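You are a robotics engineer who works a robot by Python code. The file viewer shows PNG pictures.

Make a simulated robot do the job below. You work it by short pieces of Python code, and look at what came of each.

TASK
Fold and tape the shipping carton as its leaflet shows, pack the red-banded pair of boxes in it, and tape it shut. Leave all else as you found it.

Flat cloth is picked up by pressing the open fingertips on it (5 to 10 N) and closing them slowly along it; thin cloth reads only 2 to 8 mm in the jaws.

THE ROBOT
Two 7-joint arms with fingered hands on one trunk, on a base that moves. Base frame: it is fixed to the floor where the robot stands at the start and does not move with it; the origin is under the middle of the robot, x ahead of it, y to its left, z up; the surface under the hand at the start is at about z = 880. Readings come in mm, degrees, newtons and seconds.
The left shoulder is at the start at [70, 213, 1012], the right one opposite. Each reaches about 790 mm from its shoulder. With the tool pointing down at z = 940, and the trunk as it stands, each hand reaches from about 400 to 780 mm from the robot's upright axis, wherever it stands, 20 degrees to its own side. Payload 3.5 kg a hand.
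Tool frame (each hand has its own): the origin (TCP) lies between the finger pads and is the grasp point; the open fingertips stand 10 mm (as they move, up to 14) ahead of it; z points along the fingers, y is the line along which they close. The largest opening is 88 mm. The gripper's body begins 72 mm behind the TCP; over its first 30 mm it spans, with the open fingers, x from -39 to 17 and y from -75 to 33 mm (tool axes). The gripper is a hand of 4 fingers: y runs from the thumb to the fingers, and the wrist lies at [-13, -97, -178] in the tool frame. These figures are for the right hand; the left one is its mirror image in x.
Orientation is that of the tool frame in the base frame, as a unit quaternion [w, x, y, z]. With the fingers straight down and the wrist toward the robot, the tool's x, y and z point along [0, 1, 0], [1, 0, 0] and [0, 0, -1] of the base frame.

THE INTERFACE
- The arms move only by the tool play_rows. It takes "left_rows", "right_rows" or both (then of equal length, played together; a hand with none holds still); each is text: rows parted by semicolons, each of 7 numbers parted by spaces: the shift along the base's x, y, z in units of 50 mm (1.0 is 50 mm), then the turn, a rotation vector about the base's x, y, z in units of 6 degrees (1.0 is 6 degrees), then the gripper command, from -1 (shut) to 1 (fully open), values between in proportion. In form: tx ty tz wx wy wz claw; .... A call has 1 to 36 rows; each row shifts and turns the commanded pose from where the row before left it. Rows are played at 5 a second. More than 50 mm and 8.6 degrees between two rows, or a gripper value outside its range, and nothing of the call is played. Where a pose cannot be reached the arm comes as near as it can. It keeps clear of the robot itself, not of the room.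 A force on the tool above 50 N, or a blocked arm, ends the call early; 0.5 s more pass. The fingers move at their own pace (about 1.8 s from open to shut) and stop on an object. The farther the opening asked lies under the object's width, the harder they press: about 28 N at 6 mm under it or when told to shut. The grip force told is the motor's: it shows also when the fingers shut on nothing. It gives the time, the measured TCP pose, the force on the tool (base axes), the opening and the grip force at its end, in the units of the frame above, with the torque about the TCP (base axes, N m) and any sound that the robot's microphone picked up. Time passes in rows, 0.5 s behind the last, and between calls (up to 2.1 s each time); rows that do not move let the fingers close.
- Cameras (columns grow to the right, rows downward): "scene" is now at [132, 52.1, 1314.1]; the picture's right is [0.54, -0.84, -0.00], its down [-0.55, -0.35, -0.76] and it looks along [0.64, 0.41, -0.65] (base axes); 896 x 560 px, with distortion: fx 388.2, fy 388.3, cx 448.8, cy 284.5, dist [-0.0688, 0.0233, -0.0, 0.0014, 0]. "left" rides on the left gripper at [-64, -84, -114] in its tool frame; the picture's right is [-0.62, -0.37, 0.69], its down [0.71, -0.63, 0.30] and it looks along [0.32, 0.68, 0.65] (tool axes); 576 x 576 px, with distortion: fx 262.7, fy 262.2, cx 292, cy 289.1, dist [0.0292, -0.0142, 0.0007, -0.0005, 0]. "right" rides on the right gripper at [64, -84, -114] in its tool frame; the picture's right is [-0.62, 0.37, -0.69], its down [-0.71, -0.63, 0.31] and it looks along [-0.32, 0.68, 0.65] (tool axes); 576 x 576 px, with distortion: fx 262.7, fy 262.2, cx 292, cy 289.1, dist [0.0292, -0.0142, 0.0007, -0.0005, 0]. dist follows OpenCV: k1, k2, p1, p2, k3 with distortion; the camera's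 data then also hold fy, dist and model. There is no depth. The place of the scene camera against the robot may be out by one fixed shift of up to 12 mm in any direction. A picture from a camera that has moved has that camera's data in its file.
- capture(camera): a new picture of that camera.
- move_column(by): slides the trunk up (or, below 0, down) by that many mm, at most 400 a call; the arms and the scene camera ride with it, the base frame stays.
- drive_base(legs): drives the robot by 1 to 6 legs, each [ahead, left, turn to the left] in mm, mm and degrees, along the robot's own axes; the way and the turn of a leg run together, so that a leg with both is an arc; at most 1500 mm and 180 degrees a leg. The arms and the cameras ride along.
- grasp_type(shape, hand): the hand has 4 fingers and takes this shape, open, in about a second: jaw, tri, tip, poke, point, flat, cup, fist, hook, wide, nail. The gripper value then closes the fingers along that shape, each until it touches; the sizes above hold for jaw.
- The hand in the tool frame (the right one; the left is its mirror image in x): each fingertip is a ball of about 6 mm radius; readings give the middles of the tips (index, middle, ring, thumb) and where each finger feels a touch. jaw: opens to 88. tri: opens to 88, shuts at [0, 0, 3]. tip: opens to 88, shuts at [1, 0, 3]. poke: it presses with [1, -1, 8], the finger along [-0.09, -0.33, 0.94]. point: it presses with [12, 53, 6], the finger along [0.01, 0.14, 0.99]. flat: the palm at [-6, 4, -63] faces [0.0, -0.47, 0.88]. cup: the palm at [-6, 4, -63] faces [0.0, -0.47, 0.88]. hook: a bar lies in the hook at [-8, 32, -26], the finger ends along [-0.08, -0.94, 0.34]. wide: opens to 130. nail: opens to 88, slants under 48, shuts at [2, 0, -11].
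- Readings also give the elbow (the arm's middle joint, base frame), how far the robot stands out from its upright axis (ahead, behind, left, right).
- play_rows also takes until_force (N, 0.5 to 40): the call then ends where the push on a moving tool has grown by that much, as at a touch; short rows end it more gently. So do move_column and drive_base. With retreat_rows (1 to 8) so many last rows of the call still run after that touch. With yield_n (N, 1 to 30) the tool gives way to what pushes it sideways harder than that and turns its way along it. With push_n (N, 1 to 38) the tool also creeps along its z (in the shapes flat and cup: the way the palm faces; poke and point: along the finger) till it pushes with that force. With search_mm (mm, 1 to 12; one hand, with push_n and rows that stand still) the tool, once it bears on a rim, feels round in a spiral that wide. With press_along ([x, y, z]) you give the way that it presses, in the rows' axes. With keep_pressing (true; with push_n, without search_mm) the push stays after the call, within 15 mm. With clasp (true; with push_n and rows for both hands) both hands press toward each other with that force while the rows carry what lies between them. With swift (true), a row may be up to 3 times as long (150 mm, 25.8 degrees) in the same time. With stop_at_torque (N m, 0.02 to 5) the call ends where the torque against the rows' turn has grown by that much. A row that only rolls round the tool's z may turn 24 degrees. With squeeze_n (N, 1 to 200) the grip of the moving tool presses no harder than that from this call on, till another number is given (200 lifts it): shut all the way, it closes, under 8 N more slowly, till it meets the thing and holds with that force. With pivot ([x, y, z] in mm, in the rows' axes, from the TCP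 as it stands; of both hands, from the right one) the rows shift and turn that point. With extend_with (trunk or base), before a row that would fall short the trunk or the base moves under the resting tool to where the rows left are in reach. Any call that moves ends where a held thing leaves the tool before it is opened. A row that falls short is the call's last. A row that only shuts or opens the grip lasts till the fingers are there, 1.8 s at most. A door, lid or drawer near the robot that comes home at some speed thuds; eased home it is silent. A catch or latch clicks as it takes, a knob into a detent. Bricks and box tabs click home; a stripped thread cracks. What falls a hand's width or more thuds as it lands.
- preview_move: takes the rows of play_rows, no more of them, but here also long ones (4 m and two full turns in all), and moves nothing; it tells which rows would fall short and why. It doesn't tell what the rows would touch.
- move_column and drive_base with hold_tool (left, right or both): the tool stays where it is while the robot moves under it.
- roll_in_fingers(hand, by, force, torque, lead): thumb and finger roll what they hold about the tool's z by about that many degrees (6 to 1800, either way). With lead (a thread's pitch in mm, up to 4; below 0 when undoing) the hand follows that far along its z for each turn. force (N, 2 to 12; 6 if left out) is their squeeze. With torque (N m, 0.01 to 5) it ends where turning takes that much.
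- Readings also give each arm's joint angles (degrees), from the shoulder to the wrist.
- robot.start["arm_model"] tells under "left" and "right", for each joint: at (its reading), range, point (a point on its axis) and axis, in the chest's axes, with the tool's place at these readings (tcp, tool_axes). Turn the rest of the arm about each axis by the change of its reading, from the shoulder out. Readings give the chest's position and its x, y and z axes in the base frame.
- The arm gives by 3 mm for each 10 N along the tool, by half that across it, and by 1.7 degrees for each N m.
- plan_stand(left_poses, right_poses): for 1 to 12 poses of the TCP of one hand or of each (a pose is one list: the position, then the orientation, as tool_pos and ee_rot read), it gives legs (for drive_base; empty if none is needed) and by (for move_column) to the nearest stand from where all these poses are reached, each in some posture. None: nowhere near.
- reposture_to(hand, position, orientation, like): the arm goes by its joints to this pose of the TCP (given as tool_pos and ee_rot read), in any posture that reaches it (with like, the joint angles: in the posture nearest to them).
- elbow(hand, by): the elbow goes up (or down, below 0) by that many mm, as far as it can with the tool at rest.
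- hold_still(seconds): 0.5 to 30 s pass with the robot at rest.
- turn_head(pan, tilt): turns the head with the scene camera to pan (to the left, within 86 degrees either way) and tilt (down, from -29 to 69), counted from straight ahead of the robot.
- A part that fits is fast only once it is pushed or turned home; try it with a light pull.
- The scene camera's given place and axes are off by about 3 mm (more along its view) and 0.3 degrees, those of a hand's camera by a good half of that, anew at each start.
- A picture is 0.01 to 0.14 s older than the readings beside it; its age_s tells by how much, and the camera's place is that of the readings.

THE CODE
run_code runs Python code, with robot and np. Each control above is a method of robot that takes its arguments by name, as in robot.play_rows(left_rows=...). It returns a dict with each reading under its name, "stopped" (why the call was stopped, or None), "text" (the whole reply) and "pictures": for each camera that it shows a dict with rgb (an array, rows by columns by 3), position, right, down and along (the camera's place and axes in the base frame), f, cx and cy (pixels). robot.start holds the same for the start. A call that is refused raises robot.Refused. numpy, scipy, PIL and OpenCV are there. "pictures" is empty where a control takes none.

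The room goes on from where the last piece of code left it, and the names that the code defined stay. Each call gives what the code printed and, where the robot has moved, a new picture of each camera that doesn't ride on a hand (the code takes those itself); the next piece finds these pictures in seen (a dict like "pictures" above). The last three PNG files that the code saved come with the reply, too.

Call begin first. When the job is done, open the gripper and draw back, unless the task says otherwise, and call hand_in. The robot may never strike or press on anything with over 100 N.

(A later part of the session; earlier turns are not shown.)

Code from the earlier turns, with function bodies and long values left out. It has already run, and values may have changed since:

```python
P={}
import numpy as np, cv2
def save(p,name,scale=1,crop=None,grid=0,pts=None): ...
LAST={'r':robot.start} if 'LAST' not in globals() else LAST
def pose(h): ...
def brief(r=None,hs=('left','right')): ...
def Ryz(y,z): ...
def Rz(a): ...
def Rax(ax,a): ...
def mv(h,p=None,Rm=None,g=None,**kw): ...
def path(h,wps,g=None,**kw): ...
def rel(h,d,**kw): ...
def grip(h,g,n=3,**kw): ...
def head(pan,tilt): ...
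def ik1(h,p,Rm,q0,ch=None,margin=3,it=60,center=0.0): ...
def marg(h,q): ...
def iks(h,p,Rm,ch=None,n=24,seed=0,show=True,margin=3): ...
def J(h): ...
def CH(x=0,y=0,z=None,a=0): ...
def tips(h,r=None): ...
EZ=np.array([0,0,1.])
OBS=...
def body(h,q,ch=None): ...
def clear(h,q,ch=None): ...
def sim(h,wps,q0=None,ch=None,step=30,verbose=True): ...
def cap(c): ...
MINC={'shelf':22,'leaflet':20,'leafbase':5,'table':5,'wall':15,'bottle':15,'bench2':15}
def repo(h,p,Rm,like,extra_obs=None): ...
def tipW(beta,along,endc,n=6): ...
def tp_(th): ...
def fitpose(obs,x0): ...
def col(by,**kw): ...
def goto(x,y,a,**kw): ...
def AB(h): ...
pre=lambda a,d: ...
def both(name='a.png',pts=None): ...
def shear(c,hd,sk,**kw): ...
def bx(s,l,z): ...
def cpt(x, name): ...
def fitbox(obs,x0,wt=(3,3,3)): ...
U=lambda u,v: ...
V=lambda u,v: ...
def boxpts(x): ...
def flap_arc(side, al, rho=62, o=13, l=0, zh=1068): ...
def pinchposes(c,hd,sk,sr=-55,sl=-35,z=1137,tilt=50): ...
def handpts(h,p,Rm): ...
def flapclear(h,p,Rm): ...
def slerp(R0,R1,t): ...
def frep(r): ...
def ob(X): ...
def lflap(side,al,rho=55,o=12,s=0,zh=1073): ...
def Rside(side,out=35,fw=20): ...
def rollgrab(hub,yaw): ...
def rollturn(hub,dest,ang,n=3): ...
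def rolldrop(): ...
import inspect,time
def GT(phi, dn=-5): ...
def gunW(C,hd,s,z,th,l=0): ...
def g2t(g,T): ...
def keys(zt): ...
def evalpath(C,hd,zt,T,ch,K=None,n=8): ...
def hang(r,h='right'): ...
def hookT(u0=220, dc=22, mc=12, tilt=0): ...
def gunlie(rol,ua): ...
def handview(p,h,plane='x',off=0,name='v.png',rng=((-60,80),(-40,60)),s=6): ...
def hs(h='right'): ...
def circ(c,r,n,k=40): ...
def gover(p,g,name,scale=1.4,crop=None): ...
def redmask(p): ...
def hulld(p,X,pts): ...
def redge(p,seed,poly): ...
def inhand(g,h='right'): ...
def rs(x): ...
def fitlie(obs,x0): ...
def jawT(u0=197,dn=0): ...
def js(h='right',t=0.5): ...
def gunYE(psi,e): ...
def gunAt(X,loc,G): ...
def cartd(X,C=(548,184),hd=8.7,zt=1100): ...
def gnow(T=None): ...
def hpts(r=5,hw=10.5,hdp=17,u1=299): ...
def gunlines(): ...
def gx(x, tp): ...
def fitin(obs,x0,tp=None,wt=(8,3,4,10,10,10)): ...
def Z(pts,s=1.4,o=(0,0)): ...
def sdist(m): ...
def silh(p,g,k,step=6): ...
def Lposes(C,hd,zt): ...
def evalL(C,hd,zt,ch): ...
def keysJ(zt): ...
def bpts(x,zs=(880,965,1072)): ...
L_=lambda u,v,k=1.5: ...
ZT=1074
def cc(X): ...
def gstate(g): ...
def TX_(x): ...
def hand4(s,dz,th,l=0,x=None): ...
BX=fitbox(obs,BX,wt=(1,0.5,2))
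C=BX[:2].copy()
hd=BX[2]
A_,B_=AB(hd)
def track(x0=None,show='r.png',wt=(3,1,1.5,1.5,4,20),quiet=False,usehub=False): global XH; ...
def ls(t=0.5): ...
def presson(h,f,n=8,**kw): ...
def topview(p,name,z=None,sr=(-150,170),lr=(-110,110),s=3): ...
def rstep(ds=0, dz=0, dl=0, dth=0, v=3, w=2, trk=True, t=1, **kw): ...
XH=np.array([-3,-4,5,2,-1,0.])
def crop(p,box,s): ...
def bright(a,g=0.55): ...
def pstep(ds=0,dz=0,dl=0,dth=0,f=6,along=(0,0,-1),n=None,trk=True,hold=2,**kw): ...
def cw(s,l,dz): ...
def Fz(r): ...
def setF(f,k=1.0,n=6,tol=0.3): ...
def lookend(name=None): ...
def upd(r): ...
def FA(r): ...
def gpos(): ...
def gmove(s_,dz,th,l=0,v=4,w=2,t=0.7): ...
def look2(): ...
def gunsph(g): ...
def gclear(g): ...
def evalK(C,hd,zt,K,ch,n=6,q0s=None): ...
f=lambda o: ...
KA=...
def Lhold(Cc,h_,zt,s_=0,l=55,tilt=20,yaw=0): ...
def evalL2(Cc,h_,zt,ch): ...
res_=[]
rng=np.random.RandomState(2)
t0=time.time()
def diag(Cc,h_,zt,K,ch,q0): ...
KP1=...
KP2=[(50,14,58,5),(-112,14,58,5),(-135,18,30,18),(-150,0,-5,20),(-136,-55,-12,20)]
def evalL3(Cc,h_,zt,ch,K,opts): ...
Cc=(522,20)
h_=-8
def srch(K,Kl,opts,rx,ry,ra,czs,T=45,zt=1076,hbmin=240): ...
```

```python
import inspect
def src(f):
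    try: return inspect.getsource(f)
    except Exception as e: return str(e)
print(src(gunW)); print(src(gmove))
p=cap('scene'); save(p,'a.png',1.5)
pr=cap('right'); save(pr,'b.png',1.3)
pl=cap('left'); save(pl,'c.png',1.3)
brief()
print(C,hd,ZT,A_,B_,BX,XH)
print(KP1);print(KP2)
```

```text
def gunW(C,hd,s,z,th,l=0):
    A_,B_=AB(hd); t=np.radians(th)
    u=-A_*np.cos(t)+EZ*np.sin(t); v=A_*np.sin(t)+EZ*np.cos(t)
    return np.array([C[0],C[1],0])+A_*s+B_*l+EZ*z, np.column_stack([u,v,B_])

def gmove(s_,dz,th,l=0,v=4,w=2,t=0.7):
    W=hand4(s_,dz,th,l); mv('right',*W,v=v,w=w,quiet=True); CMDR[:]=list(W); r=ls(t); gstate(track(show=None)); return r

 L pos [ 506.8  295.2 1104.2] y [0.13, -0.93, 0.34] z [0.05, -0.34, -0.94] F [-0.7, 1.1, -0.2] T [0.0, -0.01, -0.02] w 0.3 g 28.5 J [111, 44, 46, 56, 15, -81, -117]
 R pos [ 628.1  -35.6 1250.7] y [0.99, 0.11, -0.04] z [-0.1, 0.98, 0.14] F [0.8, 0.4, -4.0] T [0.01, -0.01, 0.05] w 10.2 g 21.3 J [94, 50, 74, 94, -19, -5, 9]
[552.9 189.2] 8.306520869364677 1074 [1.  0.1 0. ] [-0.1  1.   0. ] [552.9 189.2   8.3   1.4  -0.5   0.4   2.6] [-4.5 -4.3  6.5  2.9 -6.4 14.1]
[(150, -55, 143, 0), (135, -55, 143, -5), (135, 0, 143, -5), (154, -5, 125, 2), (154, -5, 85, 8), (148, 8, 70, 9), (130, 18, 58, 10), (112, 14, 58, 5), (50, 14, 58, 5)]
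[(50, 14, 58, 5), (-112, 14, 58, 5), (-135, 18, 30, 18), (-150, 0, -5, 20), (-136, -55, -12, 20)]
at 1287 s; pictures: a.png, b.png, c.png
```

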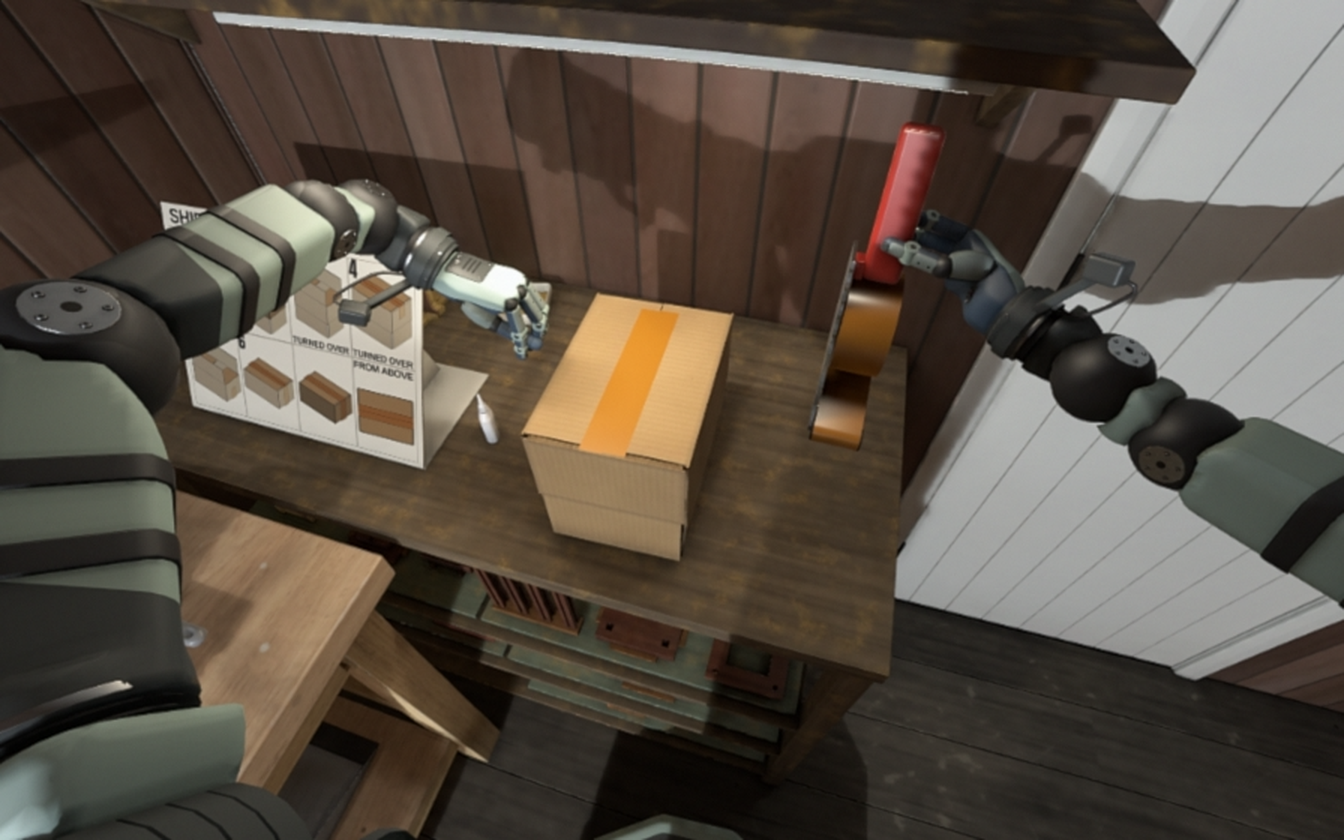

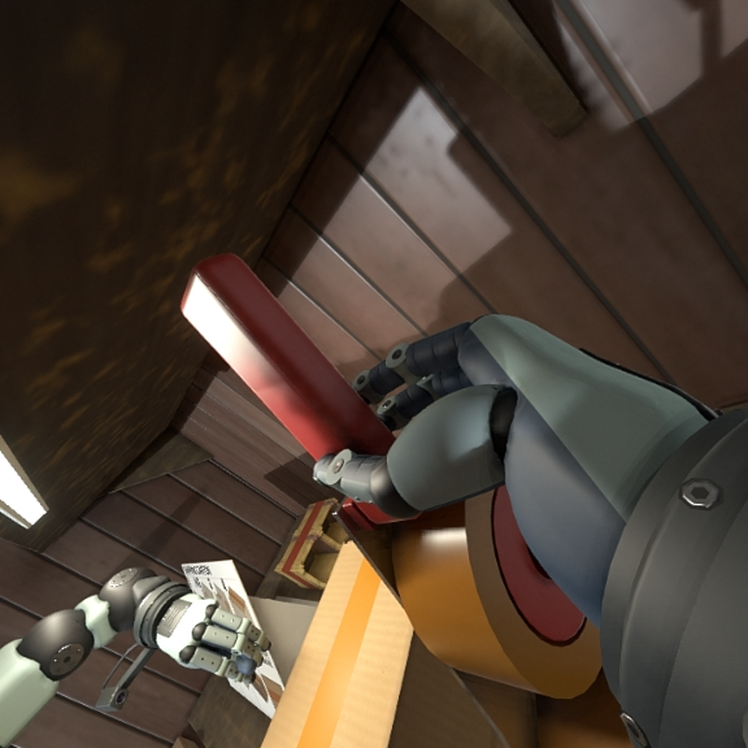

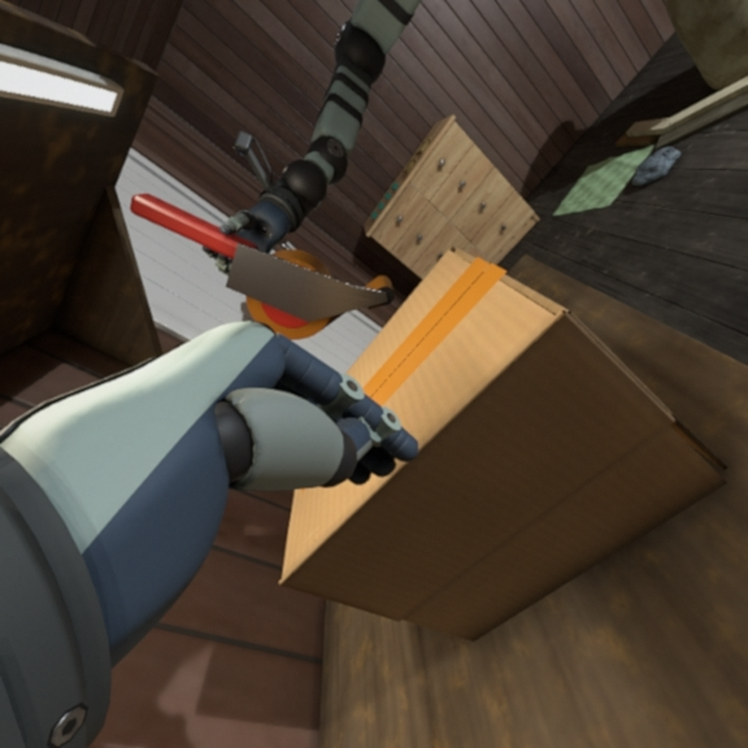

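```python
g=track(show='r.png'); gstate(g); print(XH)
print(OBS); print(MINC)
import time
Cc=np.array([535.,10]); h_=-23
KP1=[(150,-55,152,0),(135,-55,152,-5),(135,0,152,-5),(154,-5,125,2),(154,-5,85,8),(148,8,70,9),(130,18,58,10),(112,14,58,5),(50,14,58,5)]
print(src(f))
srch(KP1,KP1,[(-40,55,20,0),(-20,55,20,30)],(-60,120),(-120,200),(-30,20),[1220,1265],T=40)
```

```text
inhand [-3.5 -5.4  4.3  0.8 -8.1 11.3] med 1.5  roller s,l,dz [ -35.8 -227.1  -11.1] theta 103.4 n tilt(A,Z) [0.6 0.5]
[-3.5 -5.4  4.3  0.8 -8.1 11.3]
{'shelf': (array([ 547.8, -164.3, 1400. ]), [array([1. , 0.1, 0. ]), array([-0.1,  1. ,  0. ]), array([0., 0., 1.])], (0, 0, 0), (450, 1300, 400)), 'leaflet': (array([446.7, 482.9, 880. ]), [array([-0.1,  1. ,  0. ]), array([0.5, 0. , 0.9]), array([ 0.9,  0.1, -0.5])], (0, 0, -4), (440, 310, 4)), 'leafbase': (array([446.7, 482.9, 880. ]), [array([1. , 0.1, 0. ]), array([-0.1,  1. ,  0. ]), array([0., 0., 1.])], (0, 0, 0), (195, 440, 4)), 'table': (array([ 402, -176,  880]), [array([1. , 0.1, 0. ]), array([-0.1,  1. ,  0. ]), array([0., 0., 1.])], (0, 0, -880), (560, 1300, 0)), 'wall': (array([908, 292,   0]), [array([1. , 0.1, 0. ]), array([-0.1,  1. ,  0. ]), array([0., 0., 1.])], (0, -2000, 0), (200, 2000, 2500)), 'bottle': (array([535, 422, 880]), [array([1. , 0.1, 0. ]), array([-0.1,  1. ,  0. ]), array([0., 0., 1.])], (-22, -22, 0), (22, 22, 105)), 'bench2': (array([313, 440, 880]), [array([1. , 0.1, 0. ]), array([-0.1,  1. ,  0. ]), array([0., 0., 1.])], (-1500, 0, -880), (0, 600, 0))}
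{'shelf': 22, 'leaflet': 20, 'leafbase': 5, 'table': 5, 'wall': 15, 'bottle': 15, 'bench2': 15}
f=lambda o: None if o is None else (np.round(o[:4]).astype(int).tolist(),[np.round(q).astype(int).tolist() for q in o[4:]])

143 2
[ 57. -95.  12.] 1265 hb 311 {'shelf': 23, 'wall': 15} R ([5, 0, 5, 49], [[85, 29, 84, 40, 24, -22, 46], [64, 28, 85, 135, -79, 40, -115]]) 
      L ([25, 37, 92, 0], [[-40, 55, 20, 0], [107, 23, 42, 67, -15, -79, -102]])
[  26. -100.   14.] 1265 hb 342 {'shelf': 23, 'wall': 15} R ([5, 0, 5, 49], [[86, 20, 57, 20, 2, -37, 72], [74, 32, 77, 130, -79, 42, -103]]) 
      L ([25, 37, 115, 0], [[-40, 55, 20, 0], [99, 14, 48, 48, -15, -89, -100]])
at 1287 s; pictures: r.png
```

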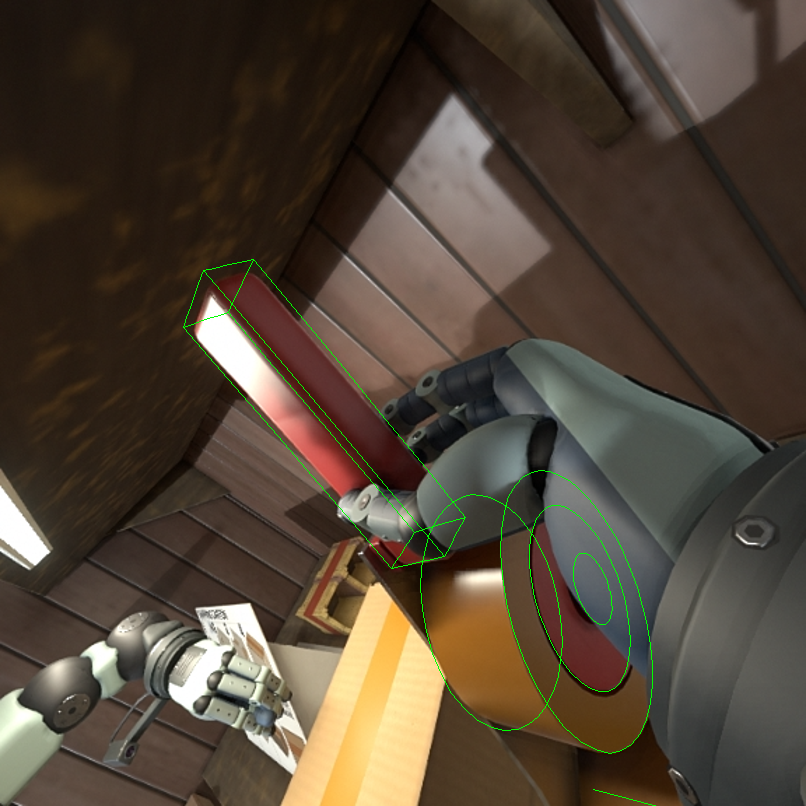

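```python
KP1=[(150,-55,156,0),(135,-55,156,-5),(135,0,156,-5),(154,-5,125,2),(154,-5,85,8),(148,8,70,9),(130,18,58,10),(112,14,58,5),(50,14,58,5)]
srch(KP1,KP1,[(-40,55,20,0),(-20,55,20,30)],(20,140),(-300,-80),(5,45),[1220,1265],T=50)
```

```text
65 28
[  45. -289.   23.] 1220 hb 369 {'shelf': 23, 'wall': 9} R ([23, 0, 23, 49], [[92, 17, 67, 31, 19, -21, 72], [123, 4, 57, 109, 0, 89, 8]]) 
      L ([22, 37, 137, 0], [[-20, 55, 20, 30], [98, 20, 53, 31, -7, -93, -97]])
[  29. -260.   22.] 1220 hb 371 {'shelf': 23, 'wall': 9} R ([22, 0, 22, 49], [[91, 16, 56, 24, 11, -29, 80], [128, 6, 47, 113, -11, 88, 6]]) 
      L ([25, 37, 137, 0], [[-20, 55, 20, 30], [98, 17, 53, 32, -7, -90, -95]])
[  69. -277.   23.] 1220 hb 342 {'shelf': 23, 'wall': 9} R ([21, 0, 21, 49], [[93, 27, 72, 50, 22, -10, 70], [123, 5, 59, 115, -1, 94, 5]]) 
      L ([25, 37, 131, 0], [[-20, 55, 20, 30], [106, 28, 48, 51, -8, -83, -97]])
[  30. -232.   27.] 1220 hb 361 {'shelf': 23, 'wall': 9} R ([21, 0, 21, 49], [[104, 21, 2, 42, -31, -14, 127], [127, 18, 56, 123, 24, 93, 28]]) 
      L ([22, 37, 138, 0], [[-20, 55, 20, 30], [96, 6, 56, 24, -4, -91, -96]])
[  94. -265.   16.] 1220 hb 315 {'shelf': 23, 'wall': 9} R ([21, 0, 21, 49], [[93, 21, 73, 52, 22, -8, 70], [120, 0, 66, 114, 7, 94, 8]]) 
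      L ([25, 37, 95, 0], [[-20, 55, 20, 30], [114, 44, 54, 71, 30, -72, -125]])
at 1287 s; pictures: none, as the robot has not moved
```

```python
Cc=np.array([528.,0]); h_=-27
def slide(h,W,q,b0,b1,n=6):
    mm=999; me=0
    for t in np.linspace(0,1,n+1)[1:]:
        b=np.array(b0)+(np.array(b1)-np.array(b0))*t
        q,e=ik1(h,W[0],W[1],q,CH(b[0],b[1],b[3],b[2]),margin=2,it=14,center=3); mm=min(mm,marg(h,q)); me=max(me,e)
    return q,me,mm
b1=(45,-275,20,1220)
o,gc,hb=evalK(Cc,h_,1076,KP1,CH(b1[0],b1[1],b1[3],b1[2]),n=8); print(f(o),gc,hb)
ol=evalL3(Cc,h_,1076,CH(b1[0],b1[1],b1[3],b1[2]),KP1,[(-20,55,20,30)]); print(f(ol))
qR1=o[5]; qL1=ol[5]
KP2=[(50,14,58,5),(-112,14,58,5),(-135,18,30,18),(-150,0,-5,20),(-136,-55,-12,20)]
W0=g2t(gunW(Cc,h_,50,1090,58),TX_([-3,-4,5,0,0,5])); WL=Lhold(Cc,h_,1076,-20,55,20,30)
res_=[]; rng=np.random.RandomState(1); t0=time.time()
while time.time()-t0<45:
    b2=(rng.uniform(-200,0),rng.uniform(-280,120),rng.uniform(-35,25),rng.choice([1220,1265]))
    ch=CH(b2[0],b2[1],b2[3],b2[2])
    q,e,m=slide('right',W0,qR1,b1,b2,4)
    if e>3: continue
    o2,gc,hb=evalK(Cc,h_,1076,KP2,ch,q0s=[q])
    if o2[1]>3 or hb<230: continue
    ql,el,ml=slide('left',WL,qL1,b1,b2,4)
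    res_.append((min(o2[0],ml-10*el),b2,hb,o2,ml,el,ql))
res_.sort(key=lambda x:-x[0]); print(len(res_))
for s_,b2,hb,o2,ml,el,ql in res_[:8]: print(round(s_),np.round(b2),hb,f(o2),round(ml),round(el),np.round(ql))
```

```text
([21, 0, 21, 50], [[93, 27, 73, 51, 22, -8, 70], [118, 5, 65, 111, 11, 94, 10]]) {'shelf': 23, 'wall': 32} 350
([25, 37, 133, 0], [[-20, 55, 20, 30], [102, 25, 50, 43, -9, -89, -97]])
33
6 [-133.   78.  -23. 1220.] 273 ([6, 0, 6, 124], [[120, -17, 9, 63, -52, 47, 31], [60, 3, 54, 78, -64, -37, -134]]) 42 0 [114.  43.  42.  64.  -4. -52. -84.]
6 [-121.  105.  -25. 1265.] 264 ([6, 0, 6, 124], [[112, -15, 9, 61, -61, 46, 20], [51, 4, 57, 70, -65, -48, -132]]) 45 0 [110.  45.  41.  69.  -6. -44. -85.]
5 [-120.   90.  -23. 1265.] 261 ([5, 0, 5, 124], [[114, -14, 10, 65, -61, 47, 18], [51, 4, 56, 71, -65, -46, -134]]) 44 0 [110.  44.  41.  68.  -6. -46. -86.]
5 [-137.   84.  -13. 1220.] 278 ([5, 0, 5, 124], [[125, -14, -5, 75, -61, 57, 30], [60, 15, 55, 88, -64, -35, -141]]) 41 0 [103.  25.  51.  44.  -4. -59. -82.]
5 [-100.   11.  -23. 1265.] 246 ([5, 0, 5, 124], [[117, -20, 19, 72, -54, 53, 14], [49, -6, 53, 69, -62, -38, -141]]) 42 0 [118.  54.  32.  76.  -6. -49. -91.]
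5 [-113.   43.  -16. 1265.] 254 ([5, 0, 5, 124], [[119, -15, 6, 77, -63, 57, 15], [51, 5, 55, 76, -64, -38, -142]]) 41 0 [106.  39.  44.  63.  -7. -51. -87.]
5 [-146.   78.   -9. 1265.] 286 ([5, 0, 5, 124], [[118, -12, -9, 74, -67, 61, 23], [52, 15, 59, 77, -66, -41, -140]]) 17 0 [ 90.  11.  56.  19.  -3. -70. -86.]
5 [-137.   82.  -11. 1265.] 278 ([5, 0, 5, 124], [[118, -10, -6, 75, -69, 59, 18], [52, 15, 58, 79, -65, -41, -141]]) 34 0 [ 95.  19.  53.  36.  -5. -61. -85.]
at 1287 s; pictures: none, as the robot has not moved
```

```python
print([j['range'] for j in robot.start['arm_model']['right']['joints']] if 'joints' in robot.start['arm_model']['right'] else robot.start['arm_model']['right'])
res_=[]; rng=np.random.RandomState(2); t0=time.time()
while time.time()-t0<50:
    b2=(rng.uniform(-260,-60),rng.uniform(-150,220),rng.uniform(-45,15),rng.choice([1060,1110,1160,1220]))
    ch=CH(b2[0],b2[1],b2[3],b2[2])
    q,e,m=slide('right',W0,qR1,b1,b2,4)
    if e>3: continue
    o2,gc,hb=evalK(Cc,h_,1076,KP2,ch,q0s=[q])
    if o2[1]>3 or hb<230: continue
    ql,el,ml=slide('left',WL,qL1,b1,b2,4)
    res_.append((min(o2[0],ml-10*el),b2,hb,o2,ml,el,ql))
res_.sort(key=lambda x:-x[0]); print(len(res_))
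for s_,b2,hb,o2,ml,el,ql in res_[:8]: print(round(s_),np.round(b2),hb,f(o2),round(ml),round(el),np.round(ql))
```

```text
{'at': [153.15, -8.83, 40.45, 69.86, 44.86, -41.18, -5.81], 'range': [[-66.0, 170.0], [-23.0, 147.0], [-147.0, 147.0], [2.0, 144.0], [-84.0, 84.0], [-115.0, 115.0], [-172.0, 172.0]], 'point': [[67.7, -146.8, 0.1], [67.7, -214.3, 0.0], [107.0, -200.8, 78.2], [217.2, -150.8, 248.1], [388.9, -7.9, 254.2], [459.5, -12.7, 239.5], [492.8, -12.6, 195.7]], 'axis': [[0.0, -1.0, -0.0014], [0.8932, 0.0006, -0.4496], [0.4443, 0.1523, 0.8828], [-0.632, 0.7517, 0.1883], [-0.1984, 0.0779, -0.977], [-0.0804, -0.9948, -0.063], [0.6046, 0.0016, -0.7965]], 'slides': [False, False, False, False, False, False, False], 'tcp': [557.0, 0.3, 62.0], 'tool_axes': [[-0.0002, 1.0, 0.0018], [1.0, 0.0002, 0.0035], [0.0035, 0.0018, -1.0]]}
106
8 [ -99.   49.  -25. 1060.] 240 ([8, 0, 8, 124], [[138, -9, 33, 69, -34, 30, 34], [87, 0, 53, 108, -64, -11, -137]]) 29 0 [141.  47.  34.  71.   7. -61. -78.]
8 [-144.  102.  -22. 1060.] 286 ([8, 0, 8, 124], [[132, -10, 19, 54, -39, 26, 44], [88, 9, 52, 103, -66, -18, -128]]) 40 0 [122.  31.  47.  44.   3. -69. -74.]
7 [-103.  172.  -18. 1110.] 240 ([7, 0, 7, 124], [[137, -9, -10, 75, -64, 46, 40], [82, 29, 48, 115, -63, -31, -140]]) 45 0 [119.  25.  51.  58.   3. -52. -72.]
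6 [-115.  130.  -26. 1110.] 259 ([6, 0, 6, 124], [[132, -15, 8, 62, -50, 39, 45], [80, 11, 51, 103, -64, -28, -133]]) 40 0 [130.  43.  40.  69.   4. -52. -77.]
6 [-117.  151.  -25. 1110.] 257 ([6, 0, 6, 124], [[131, -13, 4, 61, -52, 39, 46], [80, 15, 51, 104, -64, -30, -132]]) 44 0 [126.  38.  43.  66.   4. -52. -75.]
6 [-110.  167.  -20. 1160.] 247 ([6, 0, 6, 124], [[129, -9, -4, 71, -65, 46, 33], [73, 24, 50, 103, -64, -37, -138]]) 45 0 [116.  30.  48.  63.   1. -48. -76.]
6 [-121.  127.  -19. 1160.] 266 ([6, 0, 6, 124], [[131, -12, -1, 73, -59, 48, 35], [72, 18, 51, 101, -64, -32, -139]]) 43 0 [116.  32.  47.  60.  -0. -52. -78.]
6 [ -96.  103.  -15. 1160.] 239 ([6, 0, 6, 124], [[137, -13, -4, 86, -65, 55, 30], [71, 21, 50, 109, -61, -28, -149]]) 43 0 [118.  32.  47.  66.  -1. -50. -78.]
at 1287 s; pictures: none, as the robot has not moved
```

```python
rel('left',[-20,0,50],quiet=True)
r=goto(45,-275,20); brief(); print(LAST['r']['robot x, y, heading'],LAST['r']['chest position'])
head(5,48)
p=cap('scene'); save(p,'a.png',1.5,pts=bpts(BX))
gstate(track(show=None))
```

```text
> right_touch: [[8.0, 8.3, 4.3], [-8.2, 6.4, 3.6], [-22.8, 4.0, -0.4], [-0.3, -14.1, 2.8]]
   > stops so far: 2
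base [47.3, -277.9, 19.7] None
 L pos [ 463.8  167.  1153.2] y [0.3, -0.89, 0.34] z [0.1, -0.32, -0.94] F [0.3, 0.7, -0.6] T [0.02, -0.02, 0.01] w 0.3 g 28.0 J [120, 47, 43, 63, 17, -80, -115]
 R pos [ 660.6 -135.5 1250.5] y [0.96, 0.28, -0.04] z [-0.27, 0.95, 0.15] F [0.4, -0.3, -4.1] T [0.01, -0.1, 0.01] w 11.4 g 20.9 J [93, 50, 74, 93, -20, -5, 8]
[47.3, -277.9, 19.7] [51.2, -274.3, 1264.2]
inhand [-4.3 -6.7  2.9  0.1 -9.4 14.2] med 1.3  roller s,l,dz [ -29.4 -349.3   -7.4] theta 106.2 n tilt(A,Z) [-9.1 -0.7]
at 1292 s; pictures: scene, a.png
```

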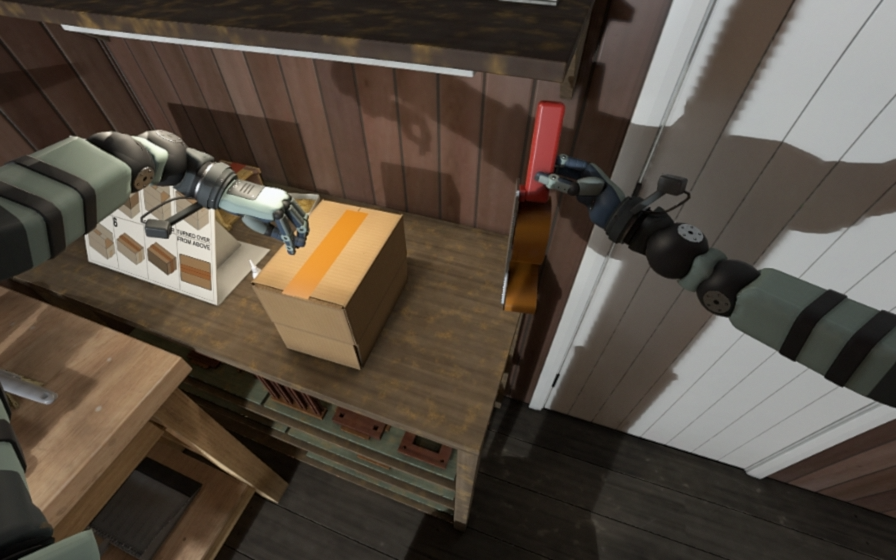

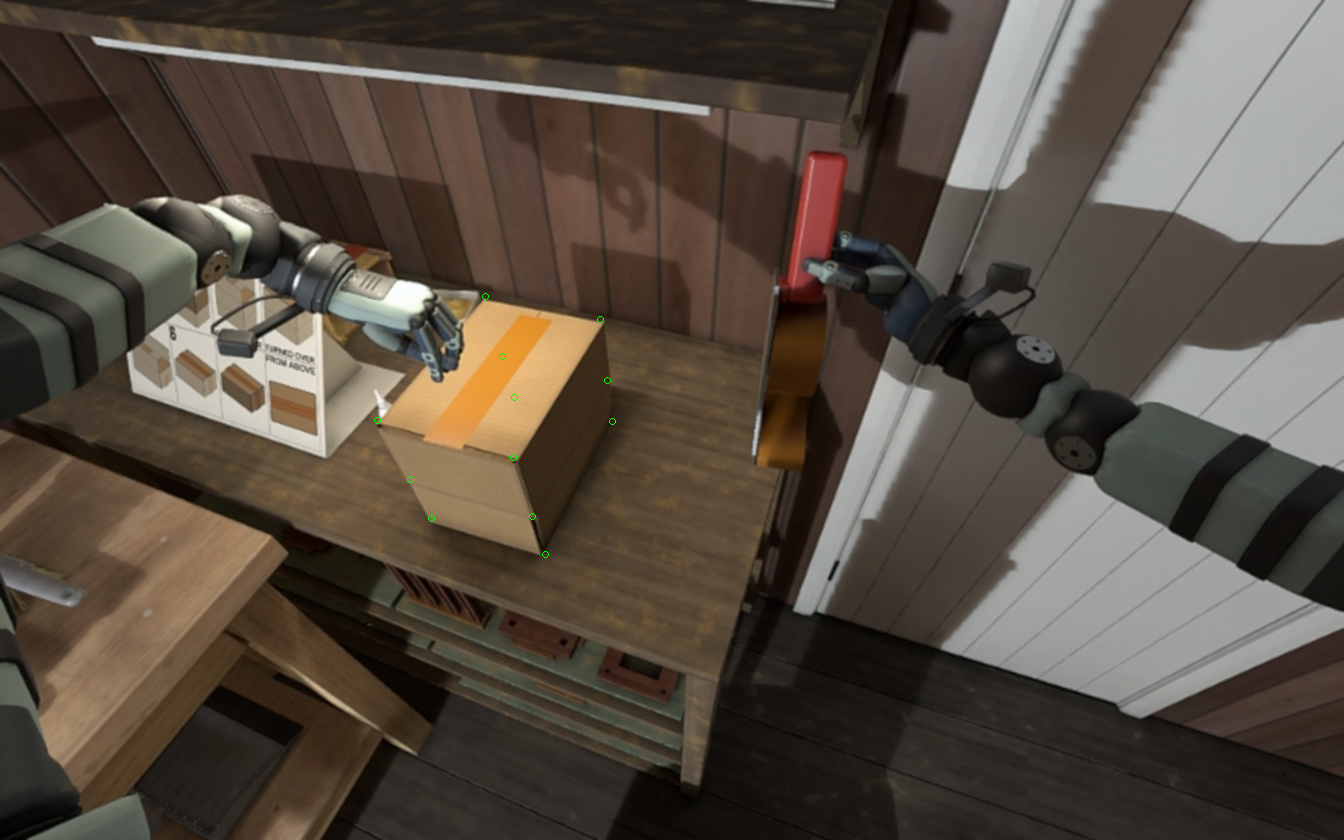

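```python
def setC(c,h,zt=None):
    global C,hd,A_,B_,ZT
    C=np.array(c,float); hd=float(h); A_,B_=AB(hd)
    if zt: ZT=zt
C0=C.copy(); hd0=hd
setC(Cc,h_)
W=hand4(195,-25,128,0,[-3,-5,4,0,-5,5])
print(gclear(gx(XH,W)))
sim('right',[W])
p0,R0=pose('right')
for t in np.linspace(0,1,5):
    gg=gx(XH,(p0+(W[0]-p0)*t,slerp(R0,W[1],t))); print({k:round(v) for k,v in gclear(gg).items() if v<80})
mv('right',*W,v=20,w=4); gstate(track(show=None))
col(-44,hold_tool='both'); brief(); print(LAST['r']['chest position'])
```

```text
{'shelf': 142.64983857599836, 'leaflet': 572.6637380726673, 'leafbase': 598.829164178733, 'table': 165.6635465382128, 'wall': 46.873775863808355, 'bottle': 492.0520973613619, 'bench2': 652.4830757580696}
 sim right: err 0 margin 52 q [93, 33, 79, 70, 12, 26, 44] elb [ 482. -494. 1270.] {}
{'shelf': 52}
{'shelf': 71}
{}
{}
{'wall': 47}
   > right_touch: [[4.9, 9.1, 4.6], [-10.1, 7.1, 4.1], [-22.2, 6.7, -1.7], [-1.3, -13.2, 2.7]]
   > stops so far: 2
 R pos [ 832.1 -160.9 1188.2] y [0.75, -0.38, -0.54] z [0.5, 0.87, 0.07] F [-0.2, 1.1, -3.6] T [-0.06, -0.14, 0.01] w 10.4 g 20.5 J [92, 34, 80, 72, 12, 26, 43]
inhand [ -7.7  -3.7   3.5   0.1 -11.    6.9] med 0.5  roller s,l,dz [190.9 -22.6 -23.4] theta 129.6 n tilt(A,Z) [-3.7 -4.7]
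   > right_touch: [[4.8, 8.5, 4.2], [-9.9, 8.4, 4.0], [-21.4, 5.4, -3.1], [-0.9, -14.4, 2.8]]
   > stops so far: 2
chest [50.2, -273.5, 1221.9] [-783.0, 57.0]
 L pos [ 463.6  166.5 1154.2] y [0.3, -0.89, 0.34] z [0.11, -0.32, -0.94] F [0.5, 0.7, 0.7] T [0.01, -0.01, 0.03] w 0.3 g 28.3 J [124, 46, 42, 61, 20, -84, -114]
 R pos [ 833.5 -162.2 1188.2] y [0.75, -0.38, -0.54] z [0.5, 0.87, 0.07] F [-0.5, -0.7, -4.1] T [-0.03, -0.16, -0.02] w 10.5 g 20.8 J [96, 35, 84, 72, 19, 26, 43]
[50.2, -273.5, 1221.9]
at 1297 s; pictures: scene
```

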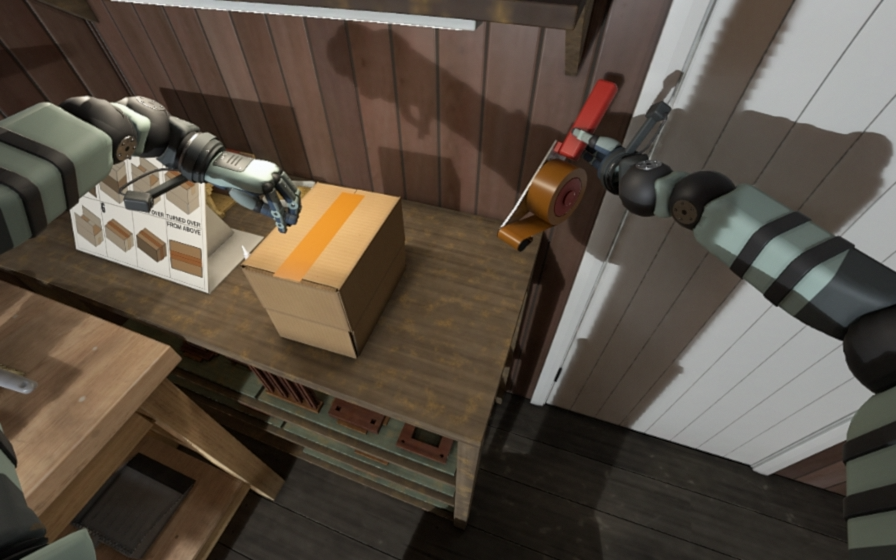

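```python
def Lpush(c,h,s=38,l=100,z=1020,tilt=30):
    a,b=AB(h); return np.r_[c,z]+a*s+b*l, Rax(a,-tilt)@Ryz(a,-EZ)
def arcC(t,c0,h0,c1,h1):
    # rigid rotation about the pole from (c0,h0) to (c1,h1)
    R2=Rz(h1-h0)[:2,:2]; P_=np.linalg.solve(np.eye(2)-R2,np.array(c1)-R2@np.array(c0))
    return P_+Rz((h1-h0)*t)[:2,:2]@(np.array(c0)-P_), h0+(h1-h0)*t
for tilt in (25,35):
    wps=[Lpush(C0,hd0,l=125,z=1140,tilt=tilt),Lpush(C0,hd0,l=112,tilt=tilt)]+[Lpush(*arcC(t,C0,hd0,Cc,h_),l=94,tilt=tilt) for t in (0,.33,.66,1)]
    q=J('left')
    for w in wps: q,*_=sim('left',[w],q)
    print()
```

```text
sim left: err 26 margin 14 q [108, 34, 33, 24, 0, -67, -31] elb [ 225.  175. 1277.] {}
 sim left: err 19 margin 5 q [88, 28, 43, 7, -1, -67, -37] elb [ 253.  154. 1189.] {}
 sim left: err 2 margin 6 q [88, 27, 42, 8, 0, -65, -36] elb [ 258.  149. 1193.] {}
 sim left: err 0 margin 3 q [90, 22, 43, 11, 0, -68, -41] elb [ 276.  129. 1199.] {}
 sim left: err 0 margin 21 q [97, 21, 40, 29, -3, -62, -42] elb [ 277.  129. 1232.] {}
 sim left: err 0 margin 33 q [101, 19, 38, 42, -6, -59, -44] elb [ 282.  119. 1256.] {}

 sim left: err 42 margin 14 q [104, 37, 42, 24, 0, -71, -28] elb [ 216.  185. 1260.] {}
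 sim left: err 36 margin 5 q [84, 30, 53, 7, -1, -72, -36] elb [ 246.  159. 1178.] {}
 sim left: err 25 margin 5 q [85, 29, 52, 7, -1, -71, -35] elb [ 252.  153. 1180.] {}
 sim left: err 24 margin 6 q [86, 23, 51, 8, 0, -74, -39] elb [ 273.  130. 1182.] {}
 sim left: err 17 margin 4 q [86, 16, 51, 6, 0, -79, -42] elb [ 293.  100. 1181.] {}
 sim left: err 0 margin 3 q [88, 11, 49, 12, -1, -81, -45] elb [ 305.   81. 1191.] {}
at 1297 s; pictures: none, as the robot has not moved
```

```python
for tilt,s_ in ((12,35),(12,25)):
    wps=[Lpush(C0,hd0,s=s_-25,l=112,z=1120,tilt=tilt),Lpush(C0,hd0,s=s_,l=112,z=1028,tilt=tilt)]+[Lpush(*arcC(t,C0,hd0,Cc,h_),s=s_,l=97,z=1028,tilt=tilt) for t in (0,.33,.66,1)]
    q=J('left')
    for w in wps: q,*_=sim('left',[w],q)
    print()
```

```text
sim left: err 0 margin 35 q [116, 35, 44, 38, 39, -47, -68] elb [ 214.  172. 1313.] {}
 sim left: err 0 margin 26 q [100, 31, 46, 28, 26, -47, -63] elb [ 244.  163. 1250.] {}
 sim left: err 0 margin 33 q [103, 33, 48, 35, 29, -41, -64] elb [ 236.  170. 1261.] {}
 sim left: err 0 margin 36 q [104, 29, 49, 40, 27, -43, -67] elb [ 251.  154. 1267.] {}
 sim left: err 0 margin 41 q [105, 26, 50, 47, 26, -42, -69] elb [ 259.  143. 1276.] {}
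 sim left: err 0 margin 47 q [107, 24, 51, 57, 25, -41, -72] elb [ 264.  133. 1288.] {}

 sim left: err 0 margin 35 q [118, 38, 45, 44, 40, -44, -68] elb [ 199.  180. 1319.] {}
 sim left: err 0 margin 33 q [103, 35, 48, 35, 29, -42, -66] elb [ 228.  176. 1261.] {}
 sim left: err 0 margin 40 q [105, 36, 50, 42, 31, -37, -65] elb [ 221.  180. 1268.] {}
 sim left: err 0 margin 42 q [105, 32, 50, 45, 29, -40, -68] elb [ 239.  164. 1273.] {}
 sim left: err 0 margin 46 q [106, 28, 51, 51, 27, -40, -70] elb [ 249.  152. 1281.] {}
 sim left: err 0 margin 49 q [108, 26, 52, 60, 26, -40, -73] elb [ 256.  141. 1291.] {}
at 1297 s; pictures: none, as the robot has not moved
```

```python
s_=33; tilt=12
W=Lpush(C0,hd0,s=s_-25,l=112,z=1135,tilt=tilt)
mv('left',*W,g=1,v=25,w=6,quiet=True); grip('left',1,quiet=True)
mv('left',*Lpush(C0,hd0,s=s_,l=112,z=1028,tilt=tilt),v=12,until_force=4)
p=cap('scene'); save(p,'a.png',3,crop=(150,100,450,400),pts=list(tips('left')))
pl=cap('left'); save(pl,'b.png',1.3)
```

```text
> right_touch: [[5.8, 9.0, 3.4], [-9.0, 7.0, 2.9], [-21.6, 6.0, -3.8], [0.1, -14.5, 2.8]]
   > stops so far: 2
 L pos [ 569.5  307.2 1023.4] y [0.99, 0.15, 0.0] z [0.04, -0.21, -0.98] F [-0.1, 0.0, -0.5] T [-0.03, 0.01, -0.02] w 82.2 g 0.1 J [102, 33, 50, 32, 31, -43, -68]
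at 1306 s; pictures: scene, a.png, b.png
```

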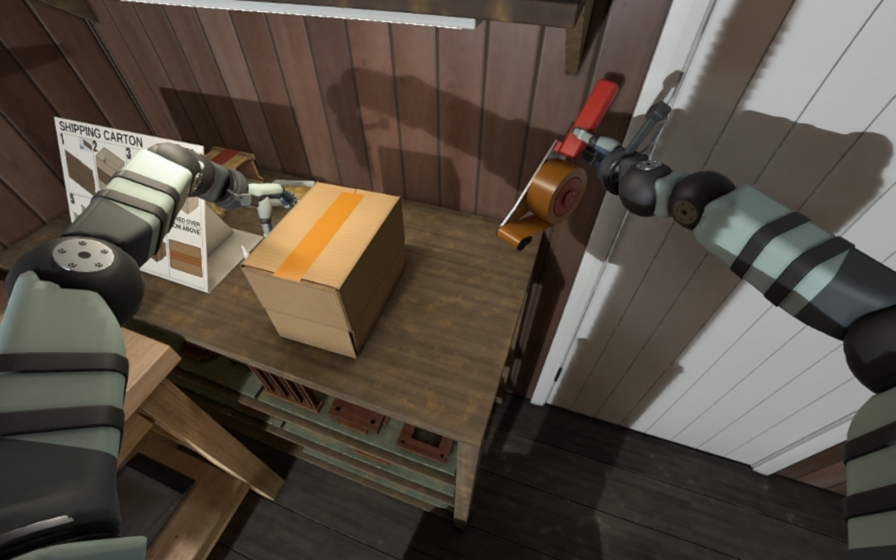

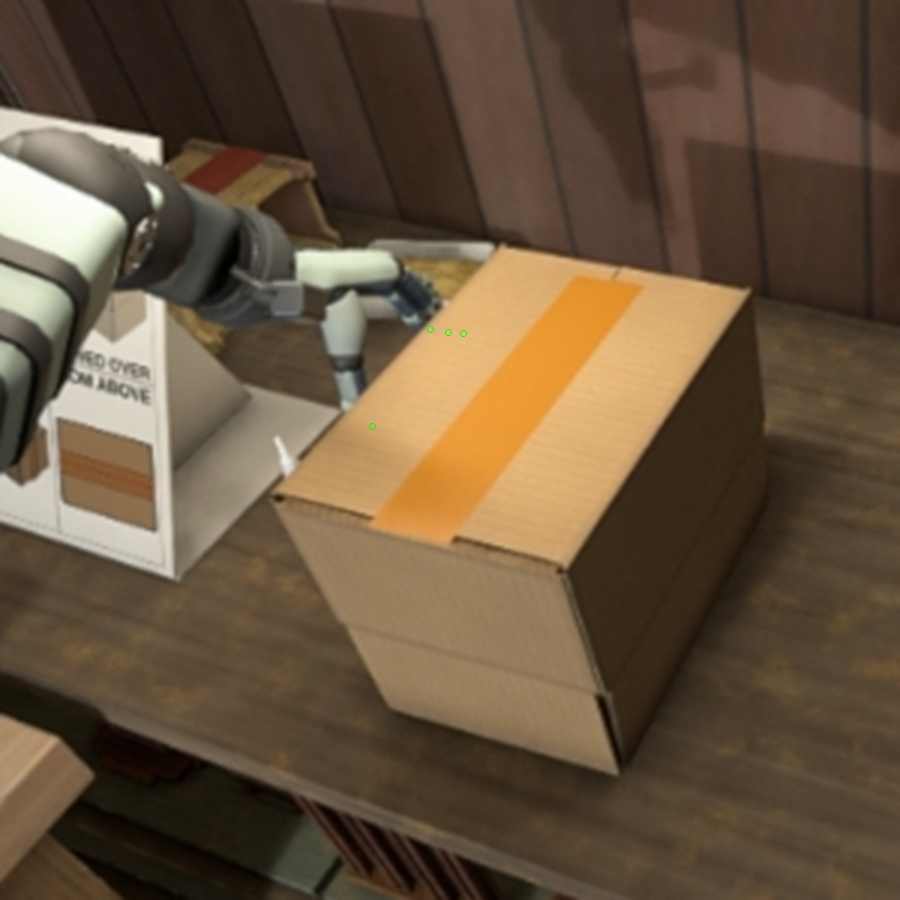

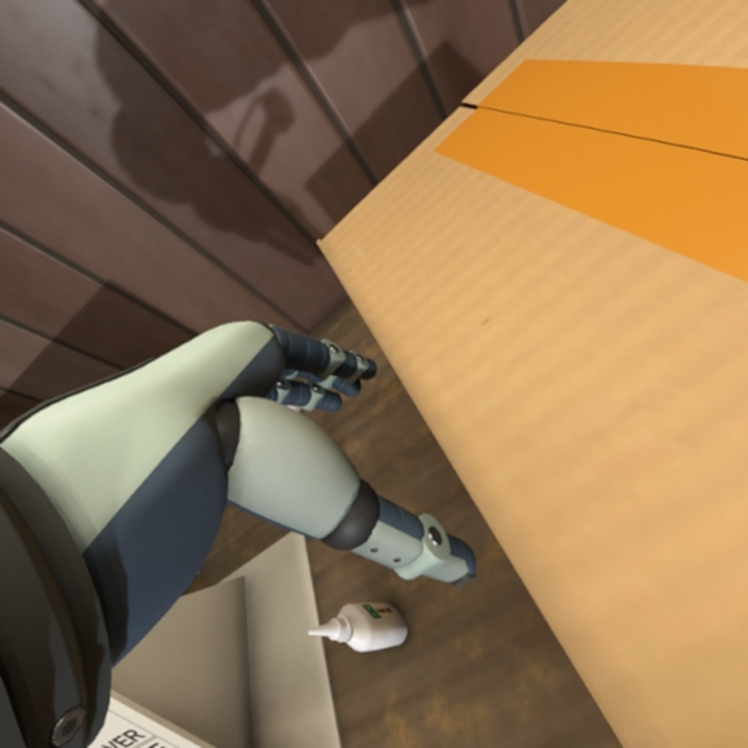

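```python
def LP(t,l=97):
    p_,R_=Lpush(*arcC(t,C0,hd0,Cc,h_),s=s_,l=l,z=1028,tilt=tilt); return p_,Rz(3)@R_
path('left',[LP(0,102),LP(0.1),LP(0.2),LP(0.35)],v=6,w=2,until_force=5)
def boxx(c,h): return np.r_[c,h,BX[3:]]
p=cap('scene'); save(p,'a.png',3,crop=(180,120,520,420),pts=bpts(boxx(*arcC(.35,C0,hd0,Cc,h_))))
```

```text
> right_touch: [[6.0, 9.2, 4.5], [-8.9, 6.8, 3.2], [-21.6, 5.5, -2.1], [0.8, -13.8, 2.6]]
   > stops so far: 2
 L pos [ 595.6  214.4 1030. ] y [1.0, -0.02, -0.0] z [-0.01, -0.2, -0.98] F [0.6, -0.5, -0.5] T [0.02, 0.0, -0.01] w 82.3 g 0.0 J [106, 32, 53, 48, 32, -36, -68]
at 1311 s; pictures: scene, a.png
```

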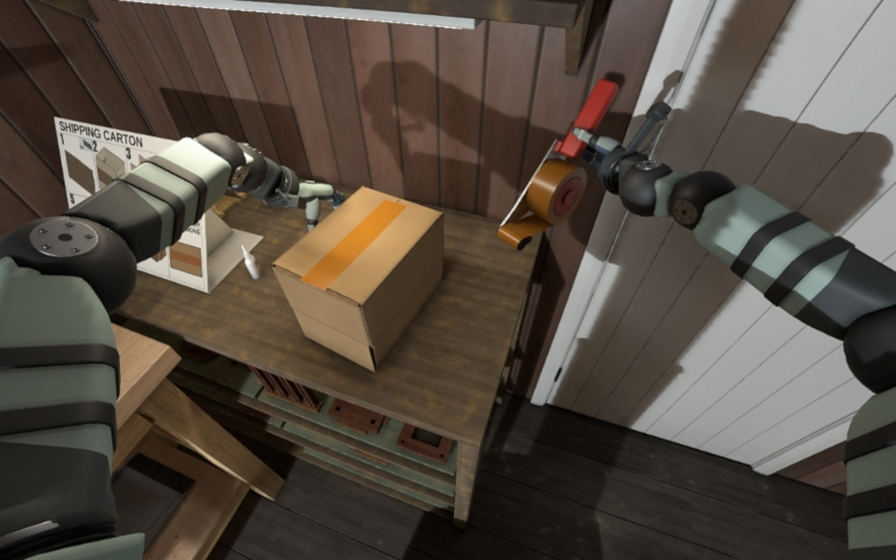

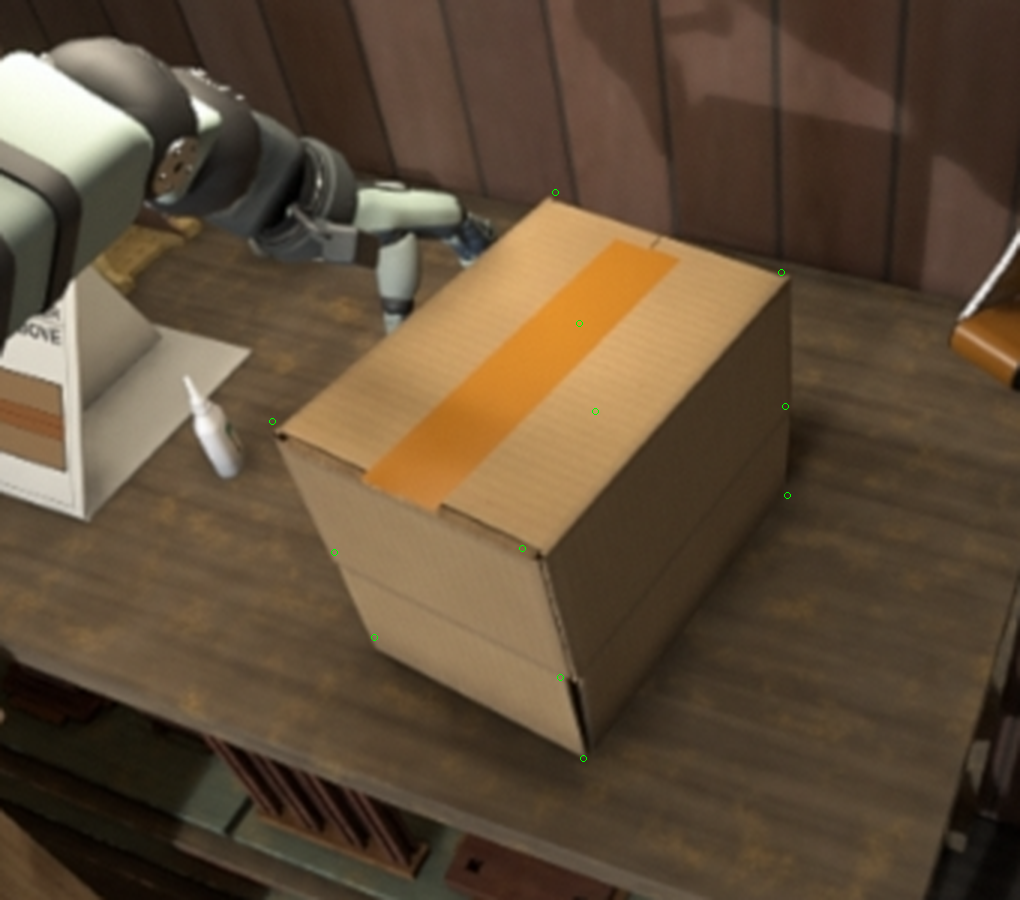

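```python
path('left',[LP(t,99) for t in (0.45,0.55,0.65,0.75,0.85,0.93,1.0)],v=6,w=2,until_force=5)
rel('left',B_*12,v=6,quiet=True)
head(-3,52)
p=cap('scene'); P['m1']=p; save(p,'a.png',3,crop=(180,100,560,420),pts=bpts(boxx(Cc,h_)))
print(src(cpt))
```

```text
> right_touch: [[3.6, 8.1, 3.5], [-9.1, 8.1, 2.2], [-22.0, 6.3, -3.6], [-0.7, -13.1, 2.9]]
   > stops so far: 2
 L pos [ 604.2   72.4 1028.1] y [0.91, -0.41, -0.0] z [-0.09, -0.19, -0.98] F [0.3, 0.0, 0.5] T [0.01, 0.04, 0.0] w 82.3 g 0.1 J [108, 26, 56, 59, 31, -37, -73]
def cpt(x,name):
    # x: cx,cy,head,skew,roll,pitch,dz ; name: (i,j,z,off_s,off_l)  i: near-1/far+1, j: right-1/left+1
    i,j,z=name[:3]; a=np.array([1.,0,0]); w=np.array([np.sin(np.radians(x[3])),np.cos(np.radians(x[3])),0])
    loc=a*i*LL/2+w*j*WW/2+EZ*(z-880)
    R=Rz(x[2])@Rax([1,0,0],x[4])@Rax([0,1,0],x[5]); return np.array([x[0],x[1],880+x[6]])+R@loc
at 1319 s; pictures: scene, a.png
```

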